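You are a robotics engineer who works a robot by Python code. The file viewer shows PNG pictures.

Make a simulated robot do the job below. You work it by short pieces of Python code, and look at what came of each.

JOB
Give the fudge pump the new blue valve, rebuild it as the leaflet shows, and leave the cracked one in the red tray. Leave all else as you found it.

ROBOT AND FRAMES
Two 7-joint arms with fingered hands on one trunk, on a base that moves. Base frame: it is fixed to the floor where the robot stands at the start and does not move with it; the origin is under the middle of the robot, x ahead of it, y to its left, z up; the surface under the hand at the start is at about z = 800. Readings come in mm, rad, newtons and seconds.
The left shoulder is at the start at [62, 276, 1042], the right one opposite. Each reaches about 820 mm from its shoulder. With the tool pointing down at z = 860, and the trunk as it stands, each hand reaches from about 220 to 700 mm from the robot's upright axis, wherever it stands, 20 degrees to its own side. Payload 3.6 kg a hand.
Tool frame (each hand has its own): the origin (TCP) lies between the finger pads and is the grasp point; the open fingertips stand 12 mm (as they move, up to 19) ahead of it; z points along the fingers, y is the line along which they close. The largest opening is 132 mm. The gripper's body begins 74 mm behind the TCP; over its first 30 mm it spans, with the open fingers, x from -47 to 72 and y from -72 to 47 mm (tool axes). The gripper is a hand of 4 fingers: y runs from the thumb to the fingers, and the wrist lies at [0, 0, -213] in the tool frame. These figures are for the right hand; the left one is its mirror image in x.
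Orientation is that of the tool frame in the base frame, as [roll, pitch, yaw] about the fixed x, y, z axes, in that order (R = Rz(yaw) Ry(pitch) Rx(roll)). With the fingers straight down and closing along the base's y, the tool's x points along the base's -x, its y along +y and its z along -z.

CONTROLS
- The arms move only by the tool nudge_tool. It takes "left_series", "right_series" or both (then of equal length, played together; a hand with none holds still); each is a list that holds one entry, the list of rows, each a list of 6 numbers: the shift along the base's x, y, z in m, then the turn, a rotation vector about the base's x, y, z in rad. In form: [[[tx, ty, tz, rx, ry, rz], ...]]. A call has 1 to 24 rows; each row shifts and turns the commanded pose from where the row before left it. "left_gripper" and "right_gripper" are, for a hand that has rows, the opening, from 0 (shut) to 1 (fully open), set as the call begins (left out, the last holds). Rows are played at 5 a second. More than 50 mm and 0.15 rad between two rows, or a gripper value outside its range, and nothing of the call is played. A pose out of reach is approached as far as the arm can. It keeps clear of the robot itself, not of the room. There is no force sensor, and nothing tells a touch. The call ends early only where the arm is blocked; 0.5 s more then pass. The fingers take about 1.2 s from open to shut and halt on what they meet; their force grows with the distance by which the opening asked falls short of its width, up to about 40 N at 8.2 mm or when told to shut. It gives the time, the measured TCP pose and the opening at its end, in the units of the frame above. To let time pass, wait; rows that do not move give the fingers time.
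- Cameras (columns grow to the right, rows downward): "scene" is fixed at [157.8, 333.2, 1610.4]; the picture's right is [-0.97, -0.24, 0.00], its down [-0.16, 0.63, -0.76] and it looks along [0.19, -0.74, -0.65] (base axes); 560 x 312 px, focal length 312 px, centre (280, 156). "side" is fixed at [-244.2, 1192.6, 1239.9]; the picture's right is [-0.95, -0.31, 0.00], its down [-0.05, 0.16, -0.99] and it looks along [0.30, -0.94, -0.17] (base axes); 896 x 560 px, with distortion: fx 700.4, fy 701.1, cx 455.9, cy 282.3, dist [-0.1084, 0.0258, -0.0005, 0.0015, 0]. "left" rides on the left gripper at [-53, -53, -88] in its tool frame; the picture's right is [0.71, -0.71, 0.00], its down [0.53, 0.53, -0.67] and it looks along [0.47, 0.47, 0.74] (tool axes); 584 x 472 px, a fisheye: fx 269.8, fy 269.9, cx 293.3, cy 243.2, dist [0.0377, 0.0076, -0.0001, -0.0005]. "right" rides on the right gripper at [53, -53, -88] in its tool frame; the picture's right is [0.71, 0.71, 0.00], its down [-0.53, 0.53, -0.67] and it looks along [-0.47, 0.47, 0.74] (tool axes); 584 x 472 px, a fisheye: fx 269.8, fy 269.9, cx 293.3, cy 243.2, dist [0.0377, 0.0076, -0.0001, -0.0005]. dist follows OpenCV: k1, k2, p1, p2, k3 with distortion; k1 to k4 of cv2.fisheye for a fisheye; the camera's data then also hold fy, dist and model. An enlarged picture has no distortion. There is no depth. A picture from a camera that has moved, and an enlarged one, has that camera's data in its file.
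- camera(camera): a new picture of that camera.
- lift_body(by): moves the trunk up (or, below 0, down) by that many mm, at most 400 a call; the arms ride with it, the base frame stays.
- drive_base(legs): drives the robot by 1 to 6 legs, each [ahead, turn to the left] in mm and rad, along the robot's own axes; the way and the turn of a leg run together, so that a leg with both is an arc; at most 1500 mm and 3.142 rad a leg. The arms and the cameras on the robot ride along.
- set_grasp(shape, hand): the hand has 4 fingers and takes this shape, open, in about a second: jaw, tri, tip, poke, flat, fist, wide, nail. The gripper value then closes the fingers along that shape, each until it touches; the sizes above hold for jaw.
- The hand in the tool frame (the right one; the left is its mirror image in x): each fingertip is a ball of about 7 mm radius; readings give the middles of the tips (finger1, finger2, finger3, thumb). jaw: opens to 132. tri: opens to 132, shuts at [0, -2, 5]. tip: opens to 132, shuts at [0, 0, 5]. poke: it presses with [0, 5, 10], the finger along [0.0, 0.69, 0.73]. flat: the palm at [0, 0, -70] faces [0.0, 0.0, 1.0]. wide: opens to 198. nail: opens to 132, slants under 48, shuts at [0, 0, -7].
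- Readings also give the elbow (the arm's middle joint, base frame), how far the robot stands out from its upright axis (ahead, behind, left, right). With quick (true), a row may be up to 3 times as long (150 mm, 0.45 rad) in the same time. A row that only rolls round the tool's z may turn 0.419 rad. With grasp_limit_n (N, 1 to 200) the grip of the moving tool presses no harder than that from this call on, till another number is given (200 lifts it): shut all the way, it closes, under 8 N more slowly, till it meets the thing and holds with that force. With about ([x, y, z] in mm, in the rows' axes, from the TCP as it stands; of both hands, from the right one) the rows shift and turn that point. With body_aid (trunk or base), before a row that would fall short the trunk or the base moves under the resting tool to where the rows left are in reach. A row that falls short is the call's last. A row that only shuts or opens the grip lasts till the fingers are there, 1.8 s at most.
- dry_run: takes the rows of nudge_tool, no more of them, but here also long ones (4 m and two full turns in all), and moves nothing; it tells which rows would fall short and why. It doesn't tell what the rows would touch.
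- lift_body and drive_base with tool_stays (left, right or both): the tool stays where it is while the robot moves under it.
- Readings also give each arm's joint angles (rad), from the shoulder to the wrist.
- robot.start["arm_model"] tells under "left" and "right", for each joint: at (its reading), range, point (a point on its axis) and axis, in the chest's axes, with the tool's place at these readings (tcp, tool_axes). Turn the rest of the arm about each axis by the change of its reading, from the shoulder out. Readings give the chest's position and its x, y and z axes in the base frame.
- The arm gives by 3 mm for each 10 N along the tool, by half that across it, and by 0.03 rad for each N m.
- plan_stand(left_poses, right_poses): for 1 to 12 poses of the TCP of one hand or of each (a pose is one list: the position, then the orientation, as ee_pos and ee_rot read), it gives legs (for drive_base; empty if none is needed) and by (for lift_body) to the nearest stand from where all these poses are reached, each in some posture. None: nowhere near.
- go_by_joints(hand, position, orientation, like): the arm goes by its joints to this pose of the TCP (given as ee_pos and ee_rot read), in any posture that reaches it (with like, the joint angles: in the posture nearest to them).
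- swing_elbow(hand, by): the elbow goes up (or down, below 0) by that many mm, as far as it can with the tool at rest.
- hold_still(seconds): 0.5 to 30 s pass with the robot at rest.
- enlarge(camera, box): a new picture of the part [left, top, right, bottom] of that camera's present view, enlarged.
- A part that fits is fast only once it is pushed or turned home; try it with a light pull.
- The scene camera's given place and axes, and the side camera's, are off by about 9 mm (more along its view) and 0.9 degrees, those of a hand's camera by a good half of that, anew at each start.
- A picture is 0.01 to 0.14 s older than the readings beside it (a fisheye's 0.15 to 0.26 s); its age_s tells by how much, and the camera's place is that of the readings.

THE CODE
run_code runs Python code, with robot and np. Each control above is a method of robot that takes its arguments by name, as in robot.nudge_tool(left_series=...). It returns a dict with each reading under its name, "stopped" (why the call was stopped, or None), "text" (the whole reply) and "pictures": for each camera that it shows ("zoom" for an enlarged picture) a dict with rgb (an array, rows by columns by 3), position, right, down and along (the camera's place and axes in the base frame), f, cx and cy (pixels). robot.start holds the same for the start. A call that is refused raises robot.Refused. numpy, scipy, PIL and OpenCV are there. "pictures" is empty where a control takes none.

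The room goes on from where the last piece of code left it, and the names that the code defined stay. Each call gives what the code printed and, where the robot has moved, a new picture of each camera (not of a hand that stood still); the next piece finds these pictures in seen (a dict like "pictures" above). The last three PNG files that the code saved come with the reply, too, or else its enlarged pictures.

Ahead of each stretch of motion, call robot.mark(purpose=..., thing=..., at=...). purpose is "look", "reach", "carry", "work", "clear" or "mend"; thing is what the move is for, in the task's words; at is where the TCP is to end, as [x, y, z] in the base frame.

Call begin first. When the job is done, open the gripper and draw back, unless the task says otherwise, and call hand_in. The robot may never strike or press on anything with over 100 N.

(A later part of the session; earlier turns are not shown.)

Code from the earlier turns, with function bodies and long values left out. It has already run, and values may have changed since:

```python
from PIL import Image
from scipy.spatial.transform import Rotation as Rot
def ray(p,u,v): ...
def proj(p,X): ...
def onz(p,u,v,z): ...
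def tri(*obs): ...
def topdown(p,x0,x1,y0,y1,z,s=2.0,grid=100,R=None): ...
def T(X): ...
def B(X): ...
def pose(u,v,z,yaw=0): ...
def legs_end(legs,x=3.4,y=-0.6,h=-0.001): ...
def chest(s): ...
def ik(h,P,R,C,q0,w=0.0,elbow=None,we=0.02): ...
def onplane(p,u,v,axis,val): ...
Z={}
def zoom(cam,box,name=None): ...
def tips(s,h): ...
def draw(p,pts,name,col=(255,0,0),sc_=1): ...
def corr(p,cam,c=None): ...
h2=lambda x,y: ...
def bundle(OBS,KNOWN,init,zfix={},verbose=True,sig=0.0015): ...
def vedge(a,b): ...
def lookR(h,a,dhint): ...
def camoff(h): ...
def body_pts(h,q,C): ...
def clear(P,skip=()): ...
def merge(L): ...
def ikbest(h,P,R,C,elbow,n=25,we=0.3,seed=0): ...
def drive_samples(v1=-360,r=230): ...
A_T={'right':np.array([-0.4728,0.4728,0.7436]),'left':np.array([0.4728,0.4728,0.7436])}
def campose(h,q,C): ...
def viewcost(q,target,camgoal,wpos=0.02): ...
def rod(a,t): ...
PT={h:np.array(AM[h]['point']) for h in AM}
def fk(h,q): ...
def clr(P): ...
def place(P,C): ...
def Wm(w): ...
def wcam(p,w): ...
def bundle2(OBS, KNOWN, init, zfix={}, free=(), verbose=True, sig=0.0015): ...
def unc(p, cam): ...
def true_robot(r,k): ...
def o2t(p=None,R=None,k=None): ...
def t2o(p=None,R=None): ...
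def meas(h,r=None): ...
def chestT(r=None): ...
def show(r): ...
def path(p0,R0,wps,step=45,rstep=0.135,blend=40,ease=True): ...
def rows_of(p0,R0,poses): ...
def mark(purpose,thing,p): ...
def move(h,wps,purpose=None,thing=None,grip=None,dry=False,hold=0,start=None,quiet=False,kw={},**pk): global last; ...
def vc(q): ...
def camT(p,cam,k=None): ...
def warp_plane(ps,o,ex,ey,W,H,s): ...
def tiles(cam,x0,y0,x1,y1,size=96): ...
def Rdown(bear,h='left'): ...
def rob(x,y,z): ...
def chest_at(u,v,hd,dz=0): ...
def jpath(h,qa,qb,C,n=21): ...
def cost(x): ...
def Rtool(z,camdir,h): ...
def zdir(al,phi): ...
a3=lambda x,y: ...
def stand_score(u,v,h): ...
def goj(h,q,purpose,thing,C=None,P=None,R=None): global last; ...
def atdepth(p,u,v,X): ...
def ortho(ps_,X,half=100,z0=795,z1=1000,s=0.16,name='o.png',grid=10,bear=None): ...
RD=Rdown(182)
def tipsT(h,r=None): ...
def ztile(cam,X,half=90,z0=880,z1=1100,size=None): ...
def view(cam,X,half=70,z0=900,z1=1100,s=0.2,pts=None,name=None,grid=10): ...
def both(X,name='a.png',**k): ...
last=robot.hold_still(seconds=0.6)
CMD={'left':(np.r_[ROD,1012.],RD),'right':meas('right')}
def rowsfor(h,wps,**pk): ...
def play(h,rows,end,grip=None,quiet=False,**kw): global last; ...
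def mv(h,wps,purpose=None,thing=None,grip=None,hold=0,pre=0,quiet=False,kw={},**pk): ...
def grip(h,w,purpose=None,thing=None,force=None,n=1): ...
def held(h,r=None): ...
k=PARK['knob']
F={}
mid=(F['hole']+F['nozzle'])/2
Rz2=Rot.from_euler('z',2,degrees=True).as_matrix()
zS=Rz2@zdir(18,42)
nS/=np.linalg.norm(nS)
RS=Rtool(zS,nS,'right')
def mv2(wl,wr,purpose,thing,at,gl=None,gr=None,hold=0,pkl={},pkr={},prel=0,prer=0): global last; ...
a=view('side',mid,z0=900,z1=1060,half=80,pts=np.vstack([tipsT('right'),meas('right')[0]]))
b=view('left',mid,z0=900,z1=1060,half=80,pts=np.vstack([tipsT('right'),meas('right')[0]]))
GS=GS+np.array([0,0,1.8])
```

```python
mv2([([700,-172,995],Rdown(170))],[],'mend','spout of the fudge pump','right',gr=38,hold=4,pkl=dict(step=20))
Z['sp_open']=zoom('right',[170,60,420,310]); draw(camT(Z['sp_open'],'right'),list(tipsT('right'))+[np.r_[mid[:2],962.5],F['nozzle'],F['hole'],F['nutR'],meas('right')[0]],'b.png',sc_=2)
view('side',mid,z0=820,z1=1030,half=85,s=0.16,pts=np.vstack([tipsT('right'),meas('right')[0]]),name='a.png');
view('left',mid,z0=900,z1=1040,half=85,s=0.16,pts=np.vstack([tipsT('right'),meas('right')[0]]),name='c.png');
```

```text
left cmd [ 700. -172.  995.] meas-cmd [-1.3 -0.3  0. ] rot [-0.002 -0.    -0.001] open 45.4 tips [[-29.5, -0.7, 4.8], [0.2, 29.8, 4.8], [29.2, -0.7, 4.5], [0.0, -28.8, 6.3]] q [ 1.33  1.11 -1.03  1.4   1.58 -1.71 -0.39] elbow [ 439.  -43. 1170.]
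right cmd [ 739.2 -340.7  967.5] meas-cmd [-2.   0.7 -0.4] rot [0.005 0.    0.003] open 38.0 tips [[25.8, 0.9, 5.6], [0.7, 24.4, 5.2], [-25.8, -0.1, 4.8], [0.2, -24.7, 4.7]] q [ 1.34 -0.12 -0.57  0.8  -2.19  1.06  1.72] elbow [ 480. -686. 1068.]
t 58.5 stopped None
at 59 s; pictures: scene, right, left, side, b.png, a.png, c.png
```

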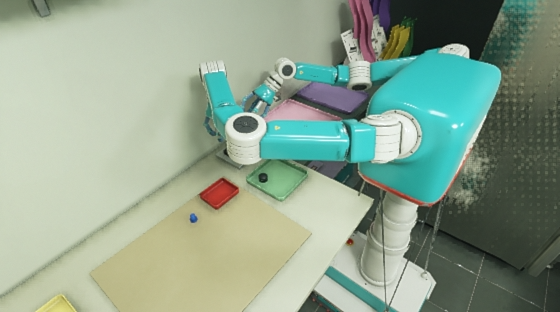

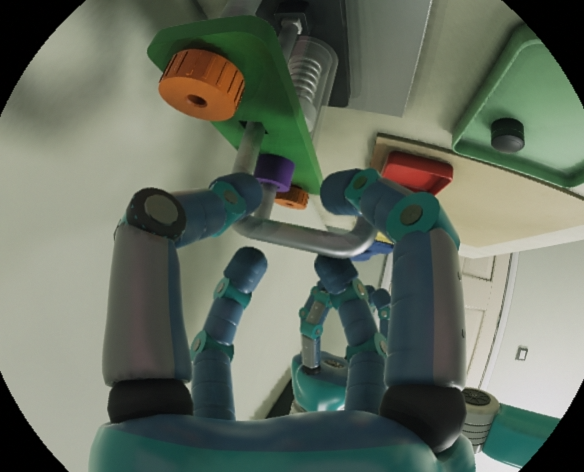

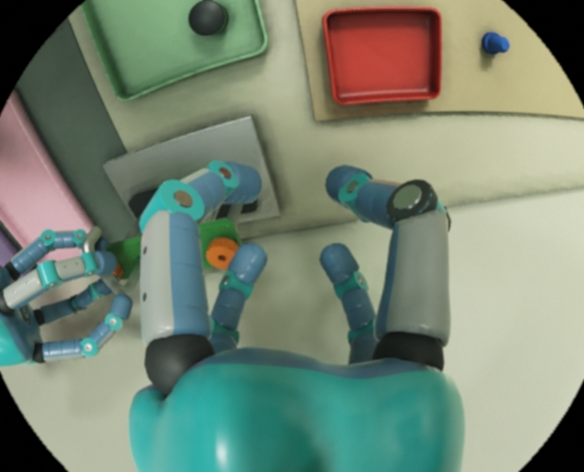

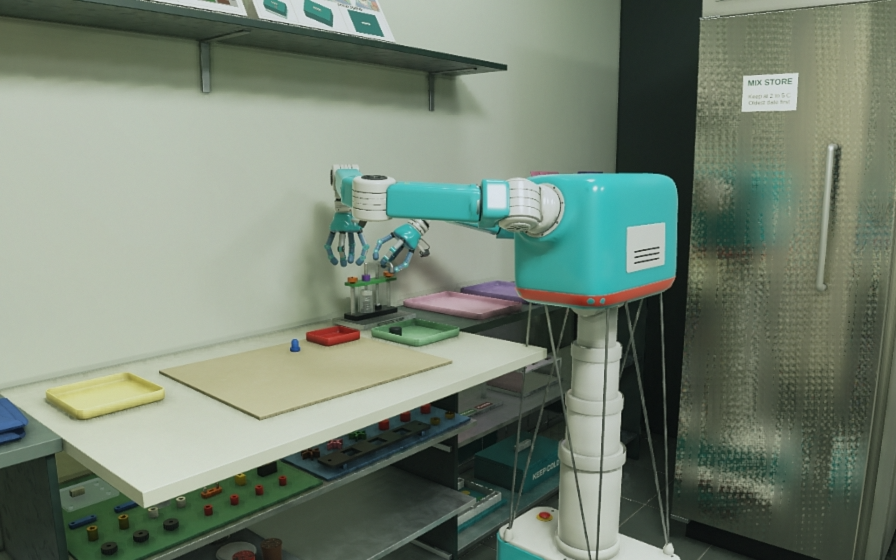

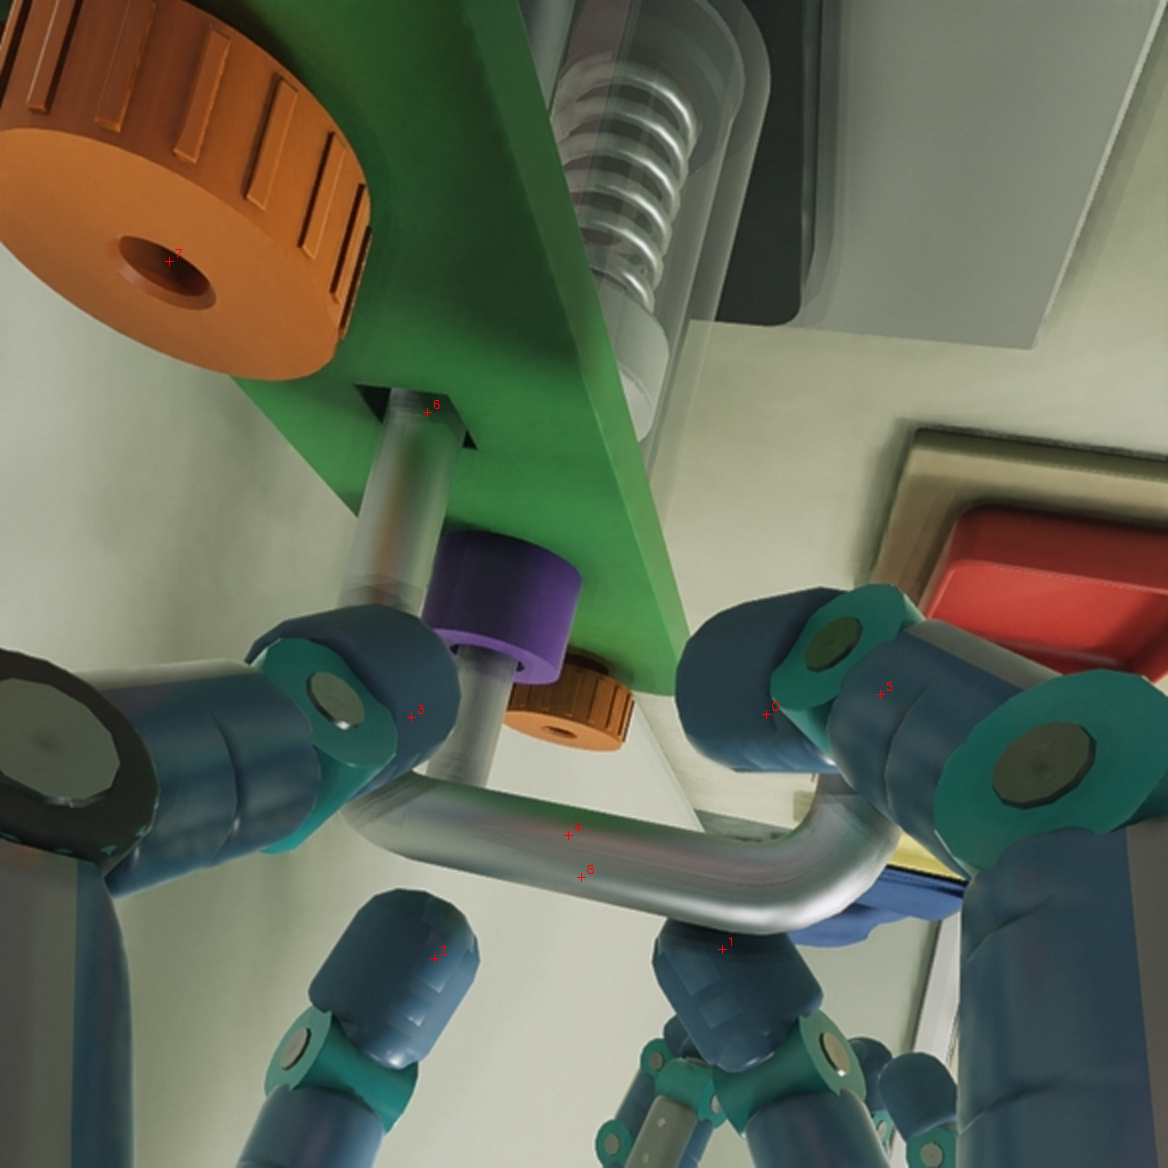

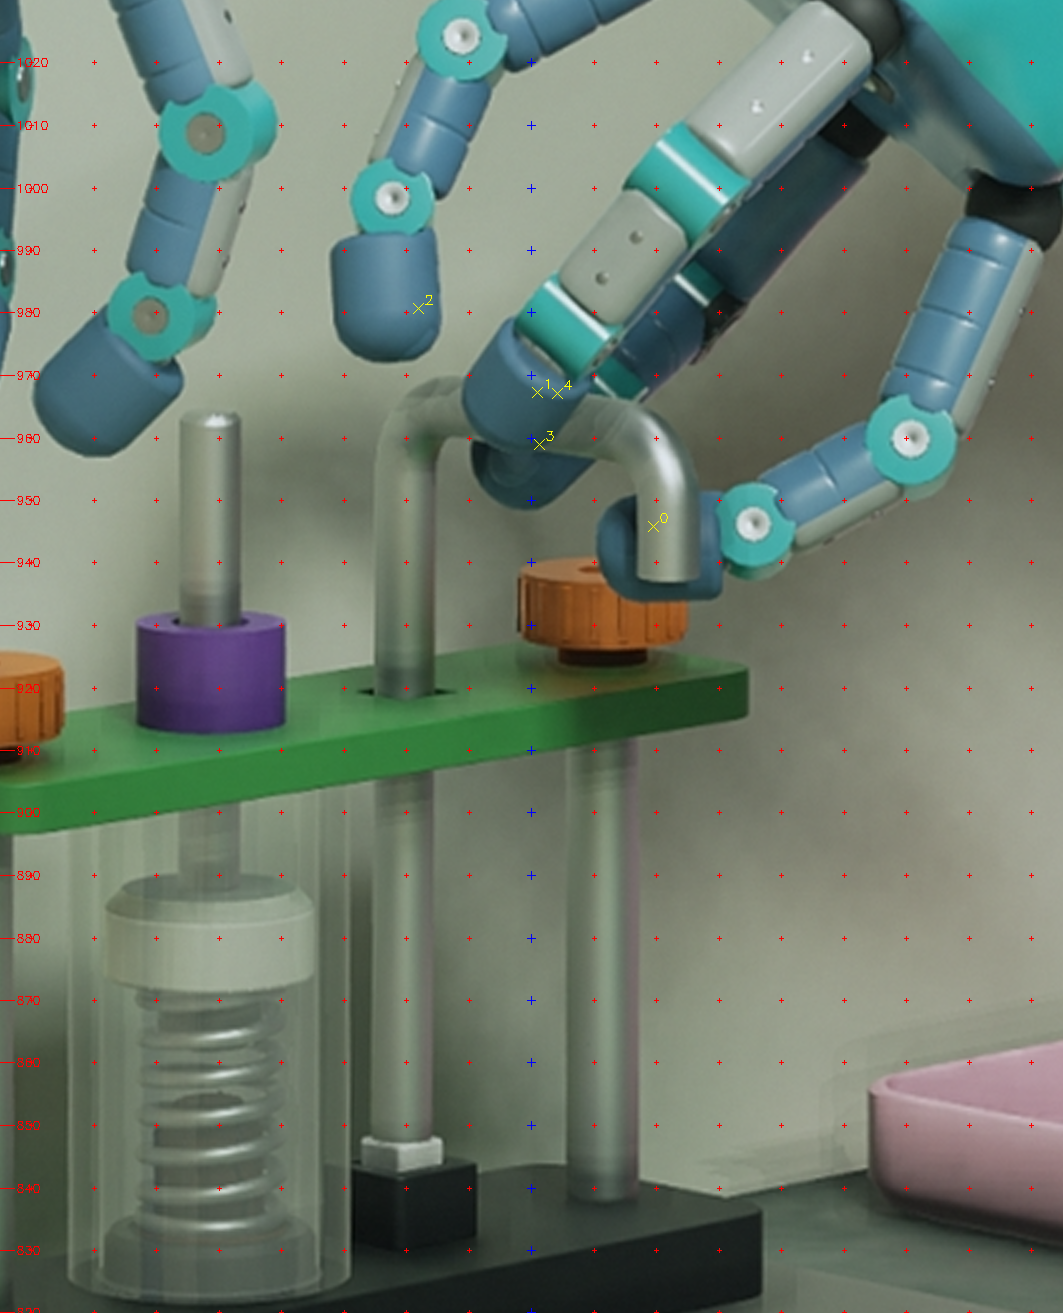

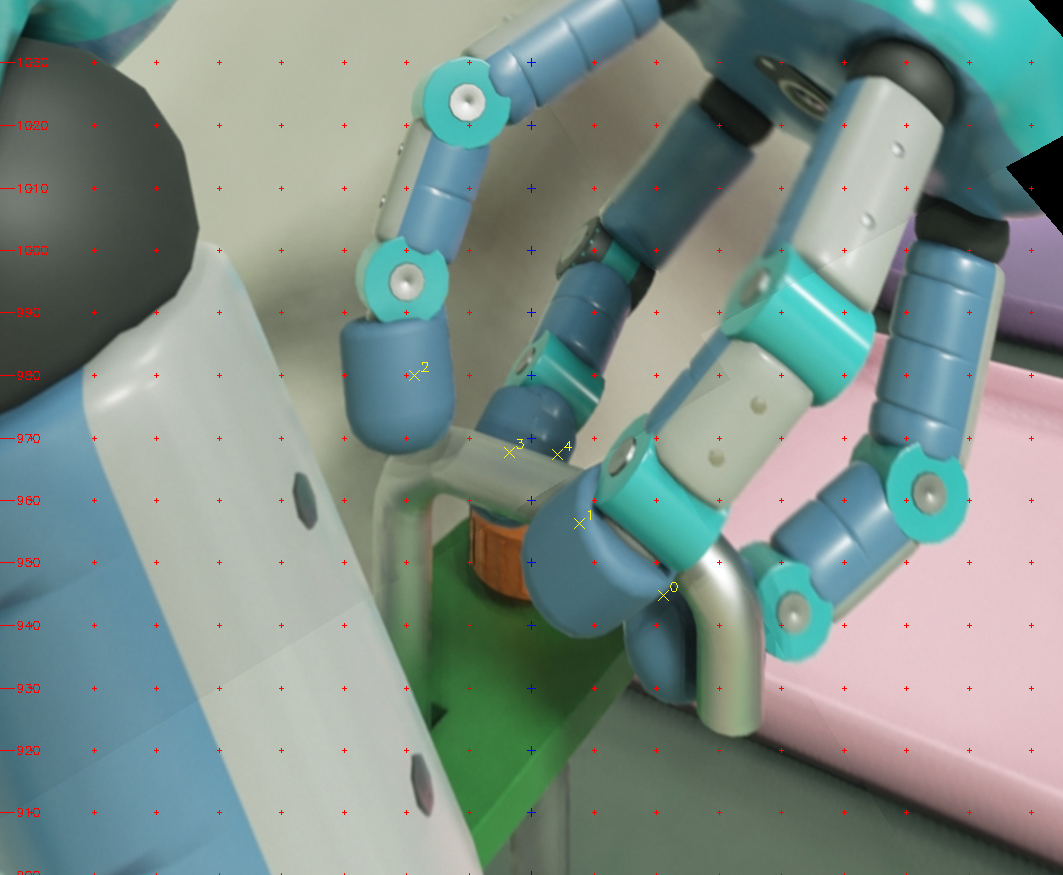

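```python
TUBE=CMD['right'][0]+2.8*zS+1.0*nS+[-0.5,0,0]; print(TUBE)
zS2=Rz2@zdir(8,48); nS2=np.cross(zS2,Rz2@[1,0,0]); nS2/=np.linalg.norm(nS2); RS2=Rtool(zS2,nS2,'right'); GS2=TUBE-4.8*zS2
C=chestT(); sh=C[0]+C[1]@PT['right'][1]; print([np.linalg.norm(GS2+[0,0,dz]-213*zS2-sh).round() for dz in (0,50,100)],np.linalg.norm(CMD['right'][0]-213*zS-sh))
move('right',[(GS2,RS2),(GS2+[0,0,100],RS2)],dry=True,start=CMD['right'],blend=0);
```

```text
[ 739.547 -339.595  964.835]
[np.float64(597.0), np.float64(596.0), np.float64(598.0)] 578.042475111403
5 rows
every row is in reach
right fingertips at the last pose, as now bent (base frame): [[513.0, -608.0, 1049.0], [522.0, -586.0, 1077.0], [554.0, -603.0, 1081.0], [544.0, -625.0, 1054.0]]
at 59 s; pictures: scene, side
```

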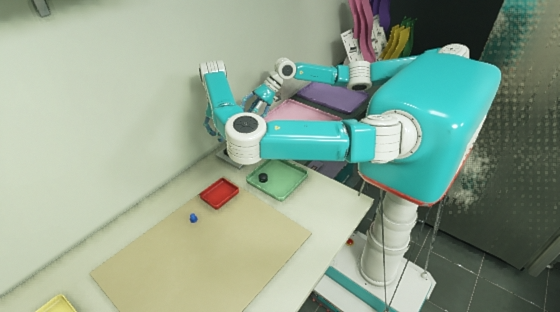

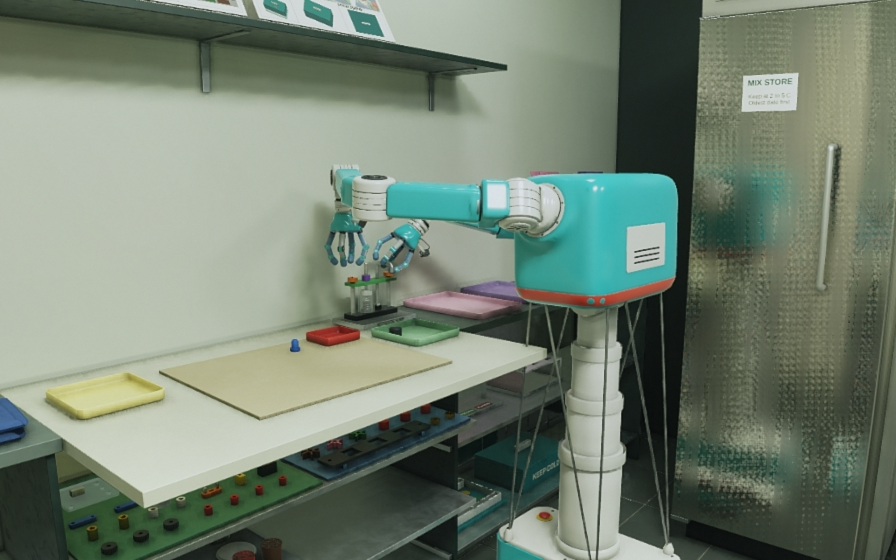

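```python
q,e,_=ik('right',GS2,RS2,C,np.array(last['right_joint angles'])); print(q,e)
mv('right',[(GS2,RS2)],'mend','spout of the fudge pump',rstep=0.06,hold=2)
Z['sp_open2']=zoom('right',[170,60,420,310]); draw(camT(Z['sp_open2'],'right'),list(tipsT('right'))+[np.r_[mid[:2],963.2],meas('right')[0]+5*zS2],'b.png',sc_=2)
view('side',mid,z0=920,z1=1030,half=70,s=0.12,pts=np.vstack([tipsT('right'),meas('right')[0]]),name='a.png');
```

```text
[ 1.436 -0.16  -0.396  0.492 -1.96   1.092  1.383] 0.00413249853835641
right cmd [ 739.  -343.1  968. ] meas-cmd [0.1 1.4 0.9] rot [0.004 0.001 0.005] open 38.0 tips [[25.8, 0.9, 5.6], [0.7, 24.4, 5.2], [-25.8, -0.1, 4.8], [0.2, -24.7, 4.7]] q [ 1.47 -0.1  -0.65  0.51 -1.7   1.02  1.41] t 61.4
at 61 s; pictures: scene, right, side, b.png, a.png
```

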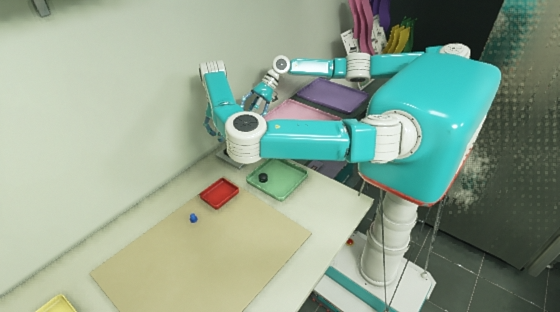

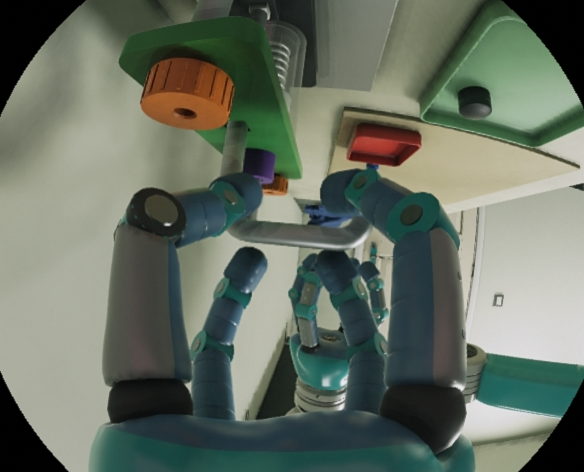

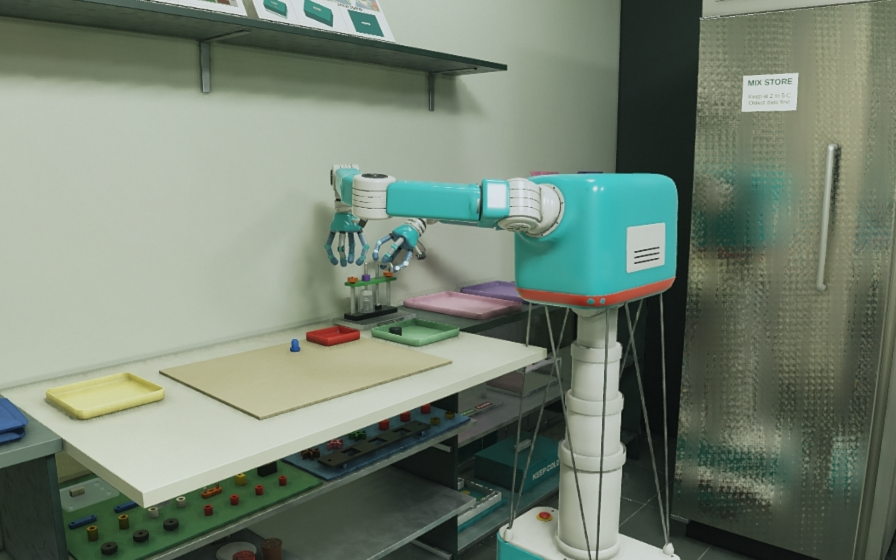

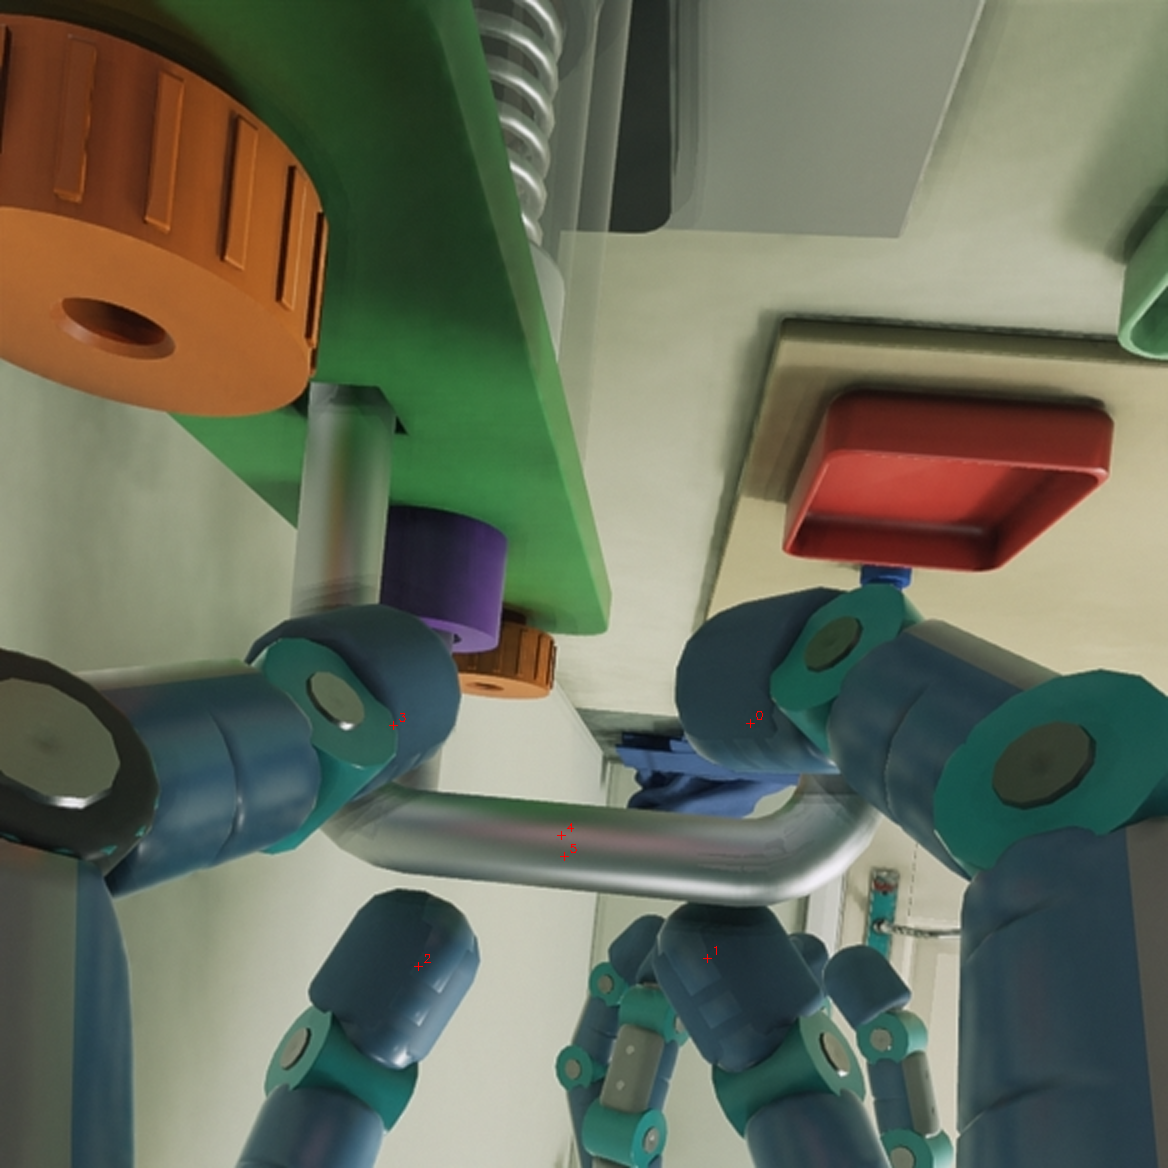

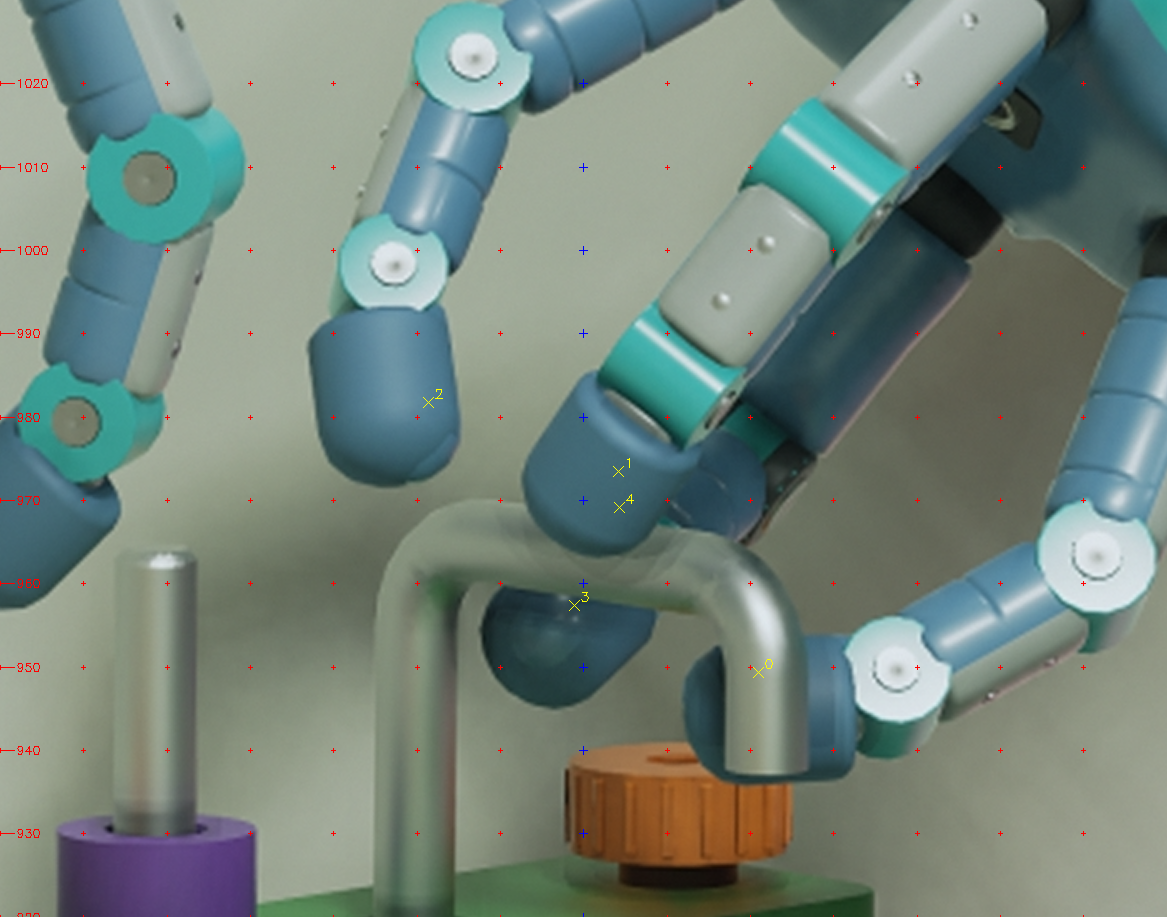

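```python
grip('right',10,'reach','spout of the fudge pump',force=7.5,n=8); print(held('right'))
Z['sp_hold']=zoom('right',[170,60,420,310]); draw(camT(Z['sp_hold'],'right'),list(tipsT('right'))+[np.r_[mid[:2],963.2],meas('right')[0]+5*zS2],'b.png',sc_=2)
view('side',mid,z0=830,z1=1030,half=70,s=0.16,pts=np.vstack([tipsT('right'),meas('right')[0]]),name='a.png');
```

```text
right cmd [ 739.  -343.1  968. ] meas-cmd [-0.3  1.2  0.9] rot [ 0.004 -0.001  0.005] open 16.6 tips [[13.1, 0.1, 5.4], [0.6, 14.7, 4.2], [-12.4, -0.3, 5.4], [0.3, -12.8, 3.6]] q [ 1.47 -0.1  -0.65  0.51 -1.7   1.02  1.41] t 63.7
(array([0.35, 0.95, 4.65]), np.float64(25.5), np.float64(27.5))
at 64 s; pictures: scene, right, side, b.png, a.png
```

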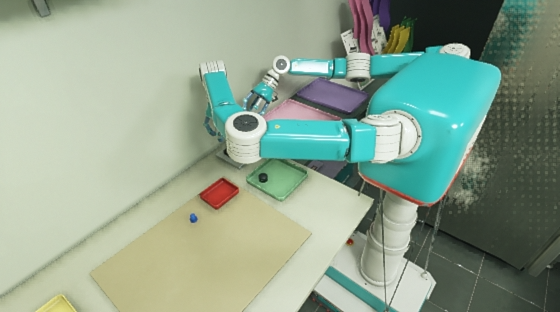

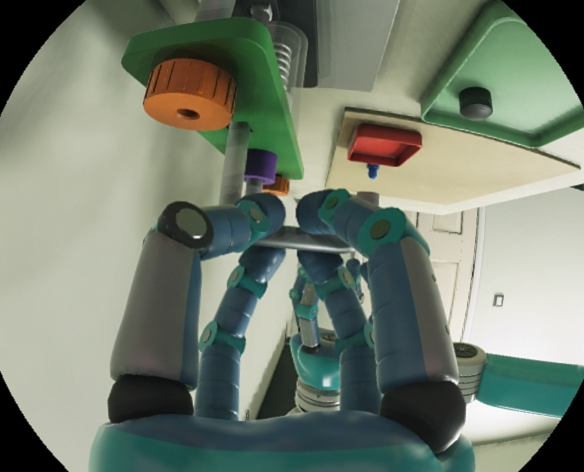

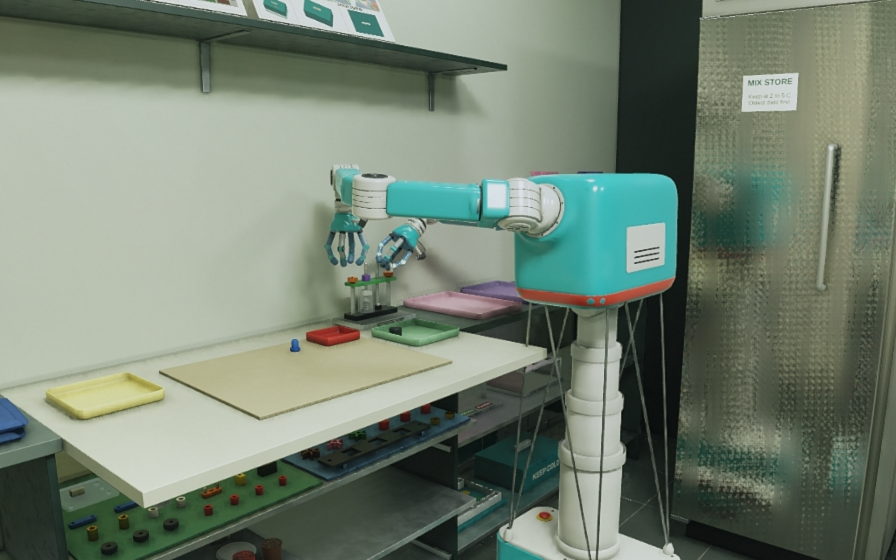

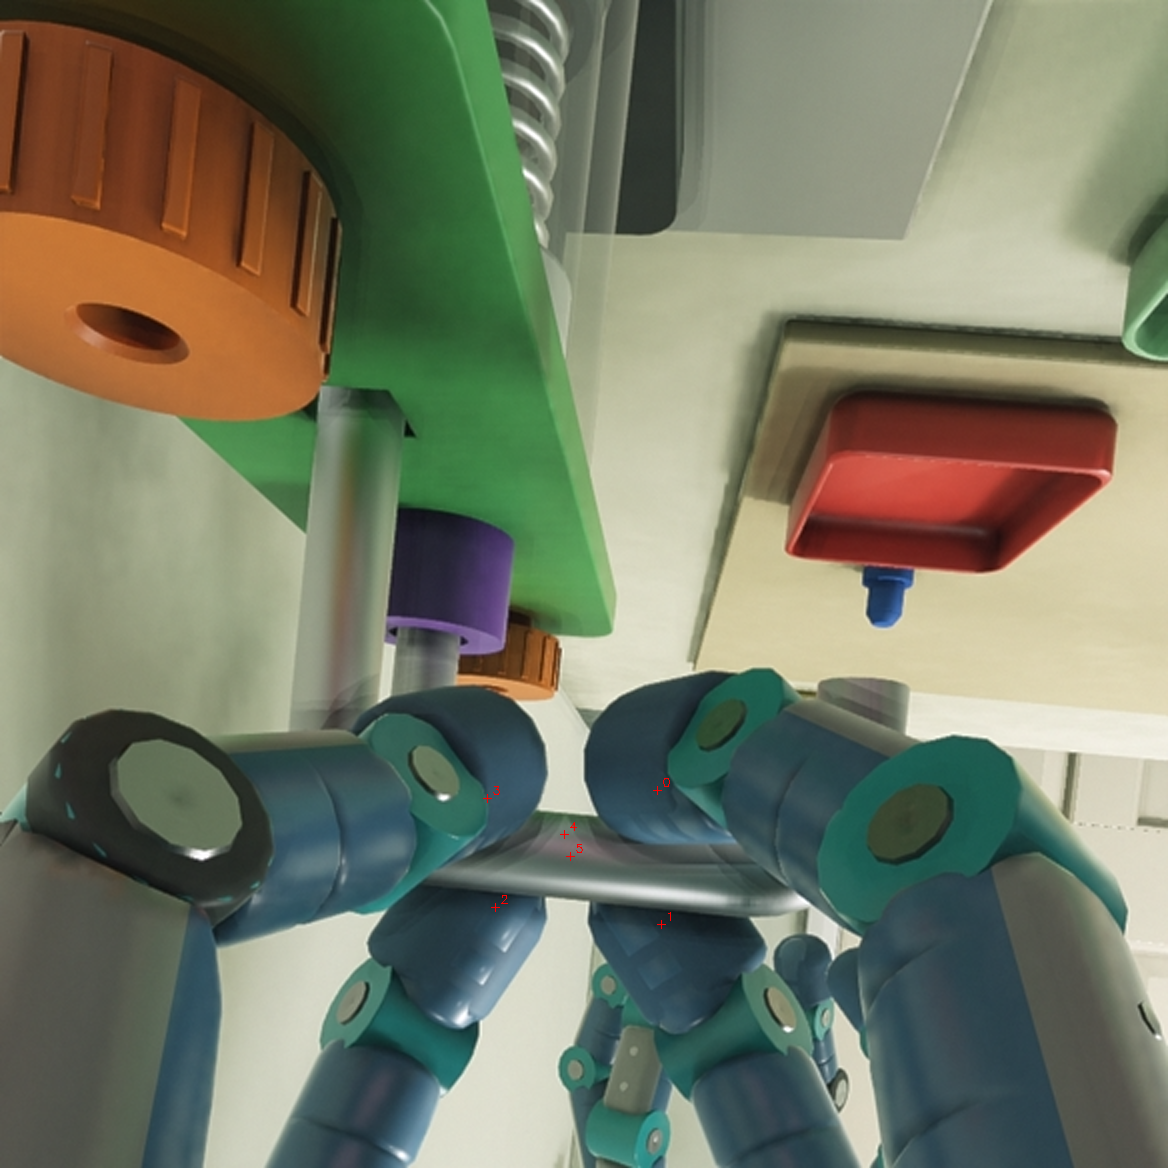

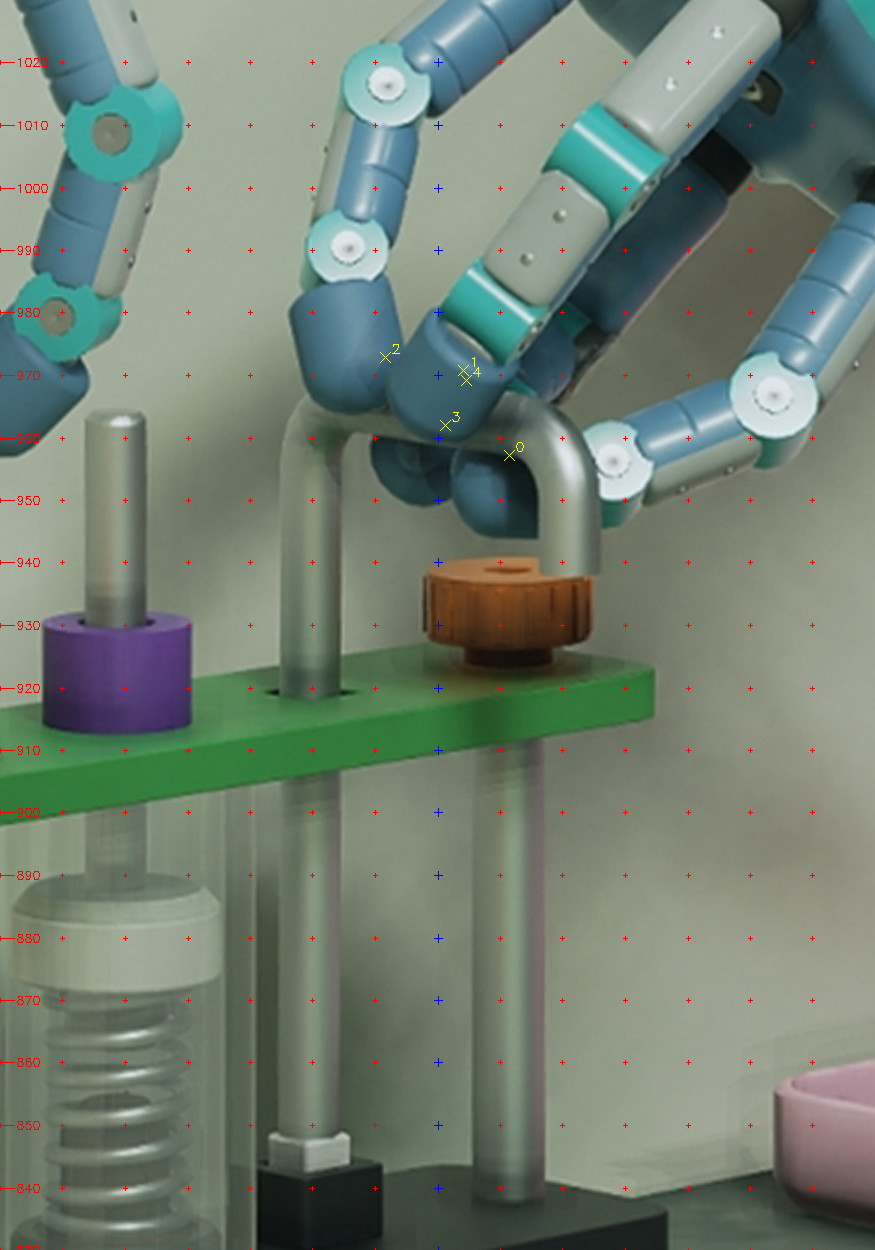

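```python
mv('right',[(GS2+[0,0,56],RS2)],'work','spout of the fudge pump',step=10,hold=1); print(held('right'))
H=F['hole']
a=view('side',H,z0=860,z1=1060,half=70,s=0.16); b=view('right',H,z0=860,z1=1060,half=70,s=0.16); Image.fromarray(np.hstack([a,b])).save('a.png')
```

```text
right cmd [ 739.  -343.1 1024. ] meas-cmd [-1.1  0.1  0.1] rot [ 0.004 -0.001  0.005] open 16.4 tips [[11.8, -0.1, 5.2], [0.6, 14.7, 4.2], [-12.4, -0.3, 5.4], [0.3, -12.8, 3.6]] q [ 1.54 -0.05 -0.65  0.58 -1.69  1.09  1.51] t 65.8
(array([-0.3 ,  0.95,  4.6 ]), np.float64(24.200000000000003), np.float64(27.5))
at 66 s; pictures: scene, right, side, a.png
```

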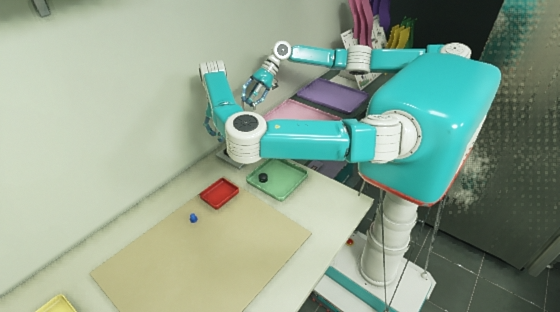

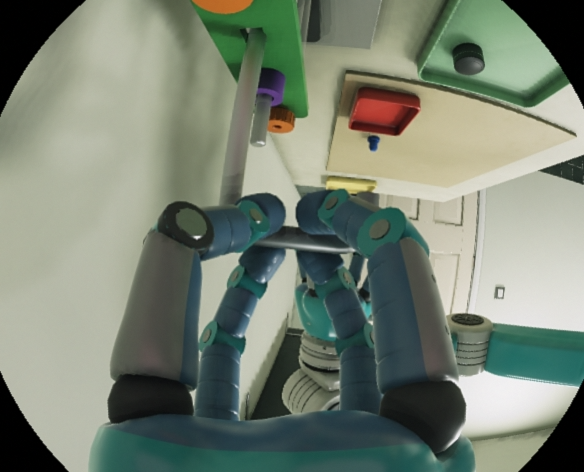

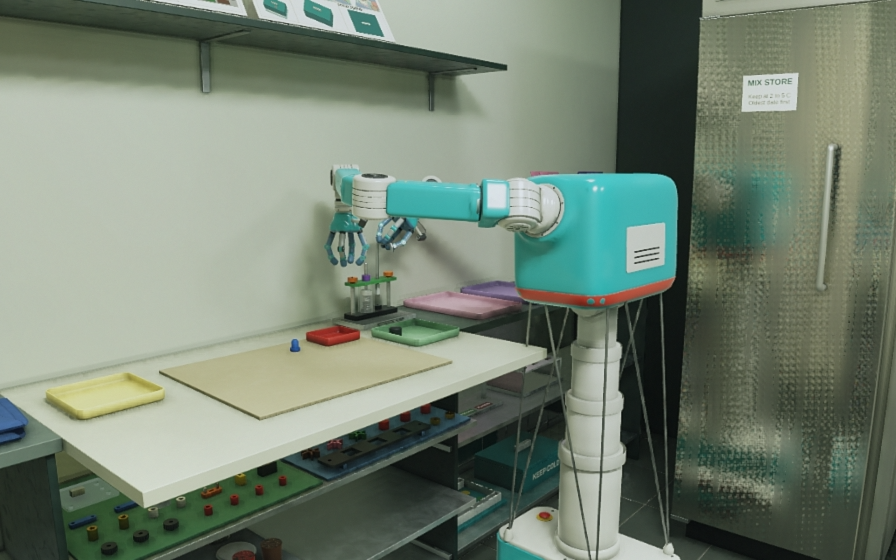

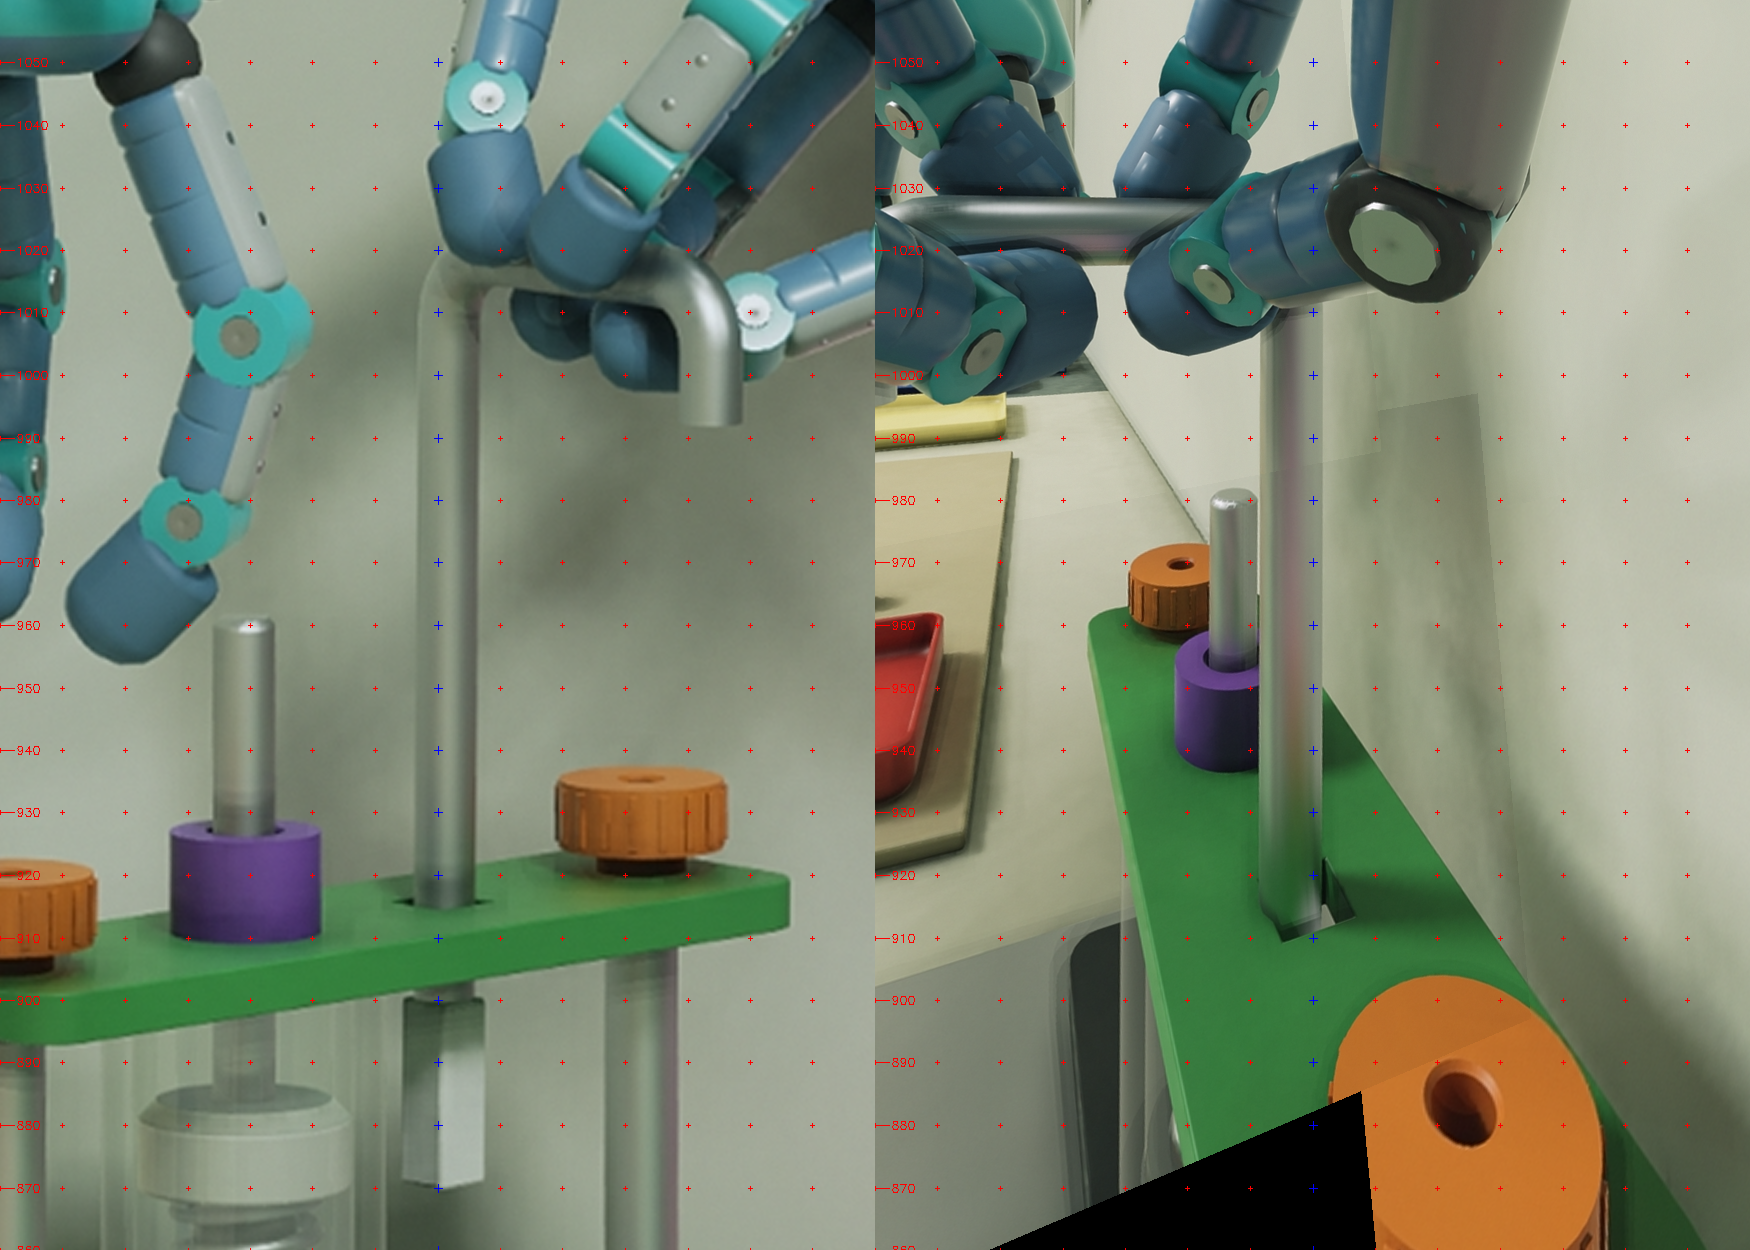

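```python
SPX=GS2+[1.3,-0.3,0]
mv('right',[(SPX+[0,0,59],RS2),(SPX+[0,0,112],RS2)],'work','spout of the fudge pump',step=6,blend=2,hold=1); print(held('right'))
a=view('side',H,z0=890,z1=1090,half=70,s=0.16); b=view('left',H,z0=890,z1=1090,half=70,s=0.16); Image.fromarray(np.hstack([a,b])).save('a.png')
Z['sp_out']=zoom('right',[170,0,420,250]); Z['sp_out_tip']=zoom('right',[215,0,312,97]); Image.fromarray(Z['sp_out_tip']['rgb']).save('b.png')
a_=RS2@A_T['right']; print(np.degrees(np.arctan2(a_[1],a_[0])),a_)
```

```text
right cmd [ 740.3 -343.4 1080. ] meas-cmd [-0.7  1.1  0.1] rot [ 0.004 -0.001  0.005] open 16.1 tips [[11.8, -0.1, 5.2], [0.6, 14.7, 4.2], [-12.4, -0.3, 5.4], [0.3, -12.8, 3.6]] q [ 1.7  -0.02 -0.73  0.49 -1.52  1.13  1.51] t 68.7
(array([-0.3 ,  0.95,  4.6 ]), np.float64(24.200000000000003), np.float64(27.5))
86.05988445600269 [0.069 0.998 0.004]
at 69 s; pictures: scene, right, side, a.png, b.png
```

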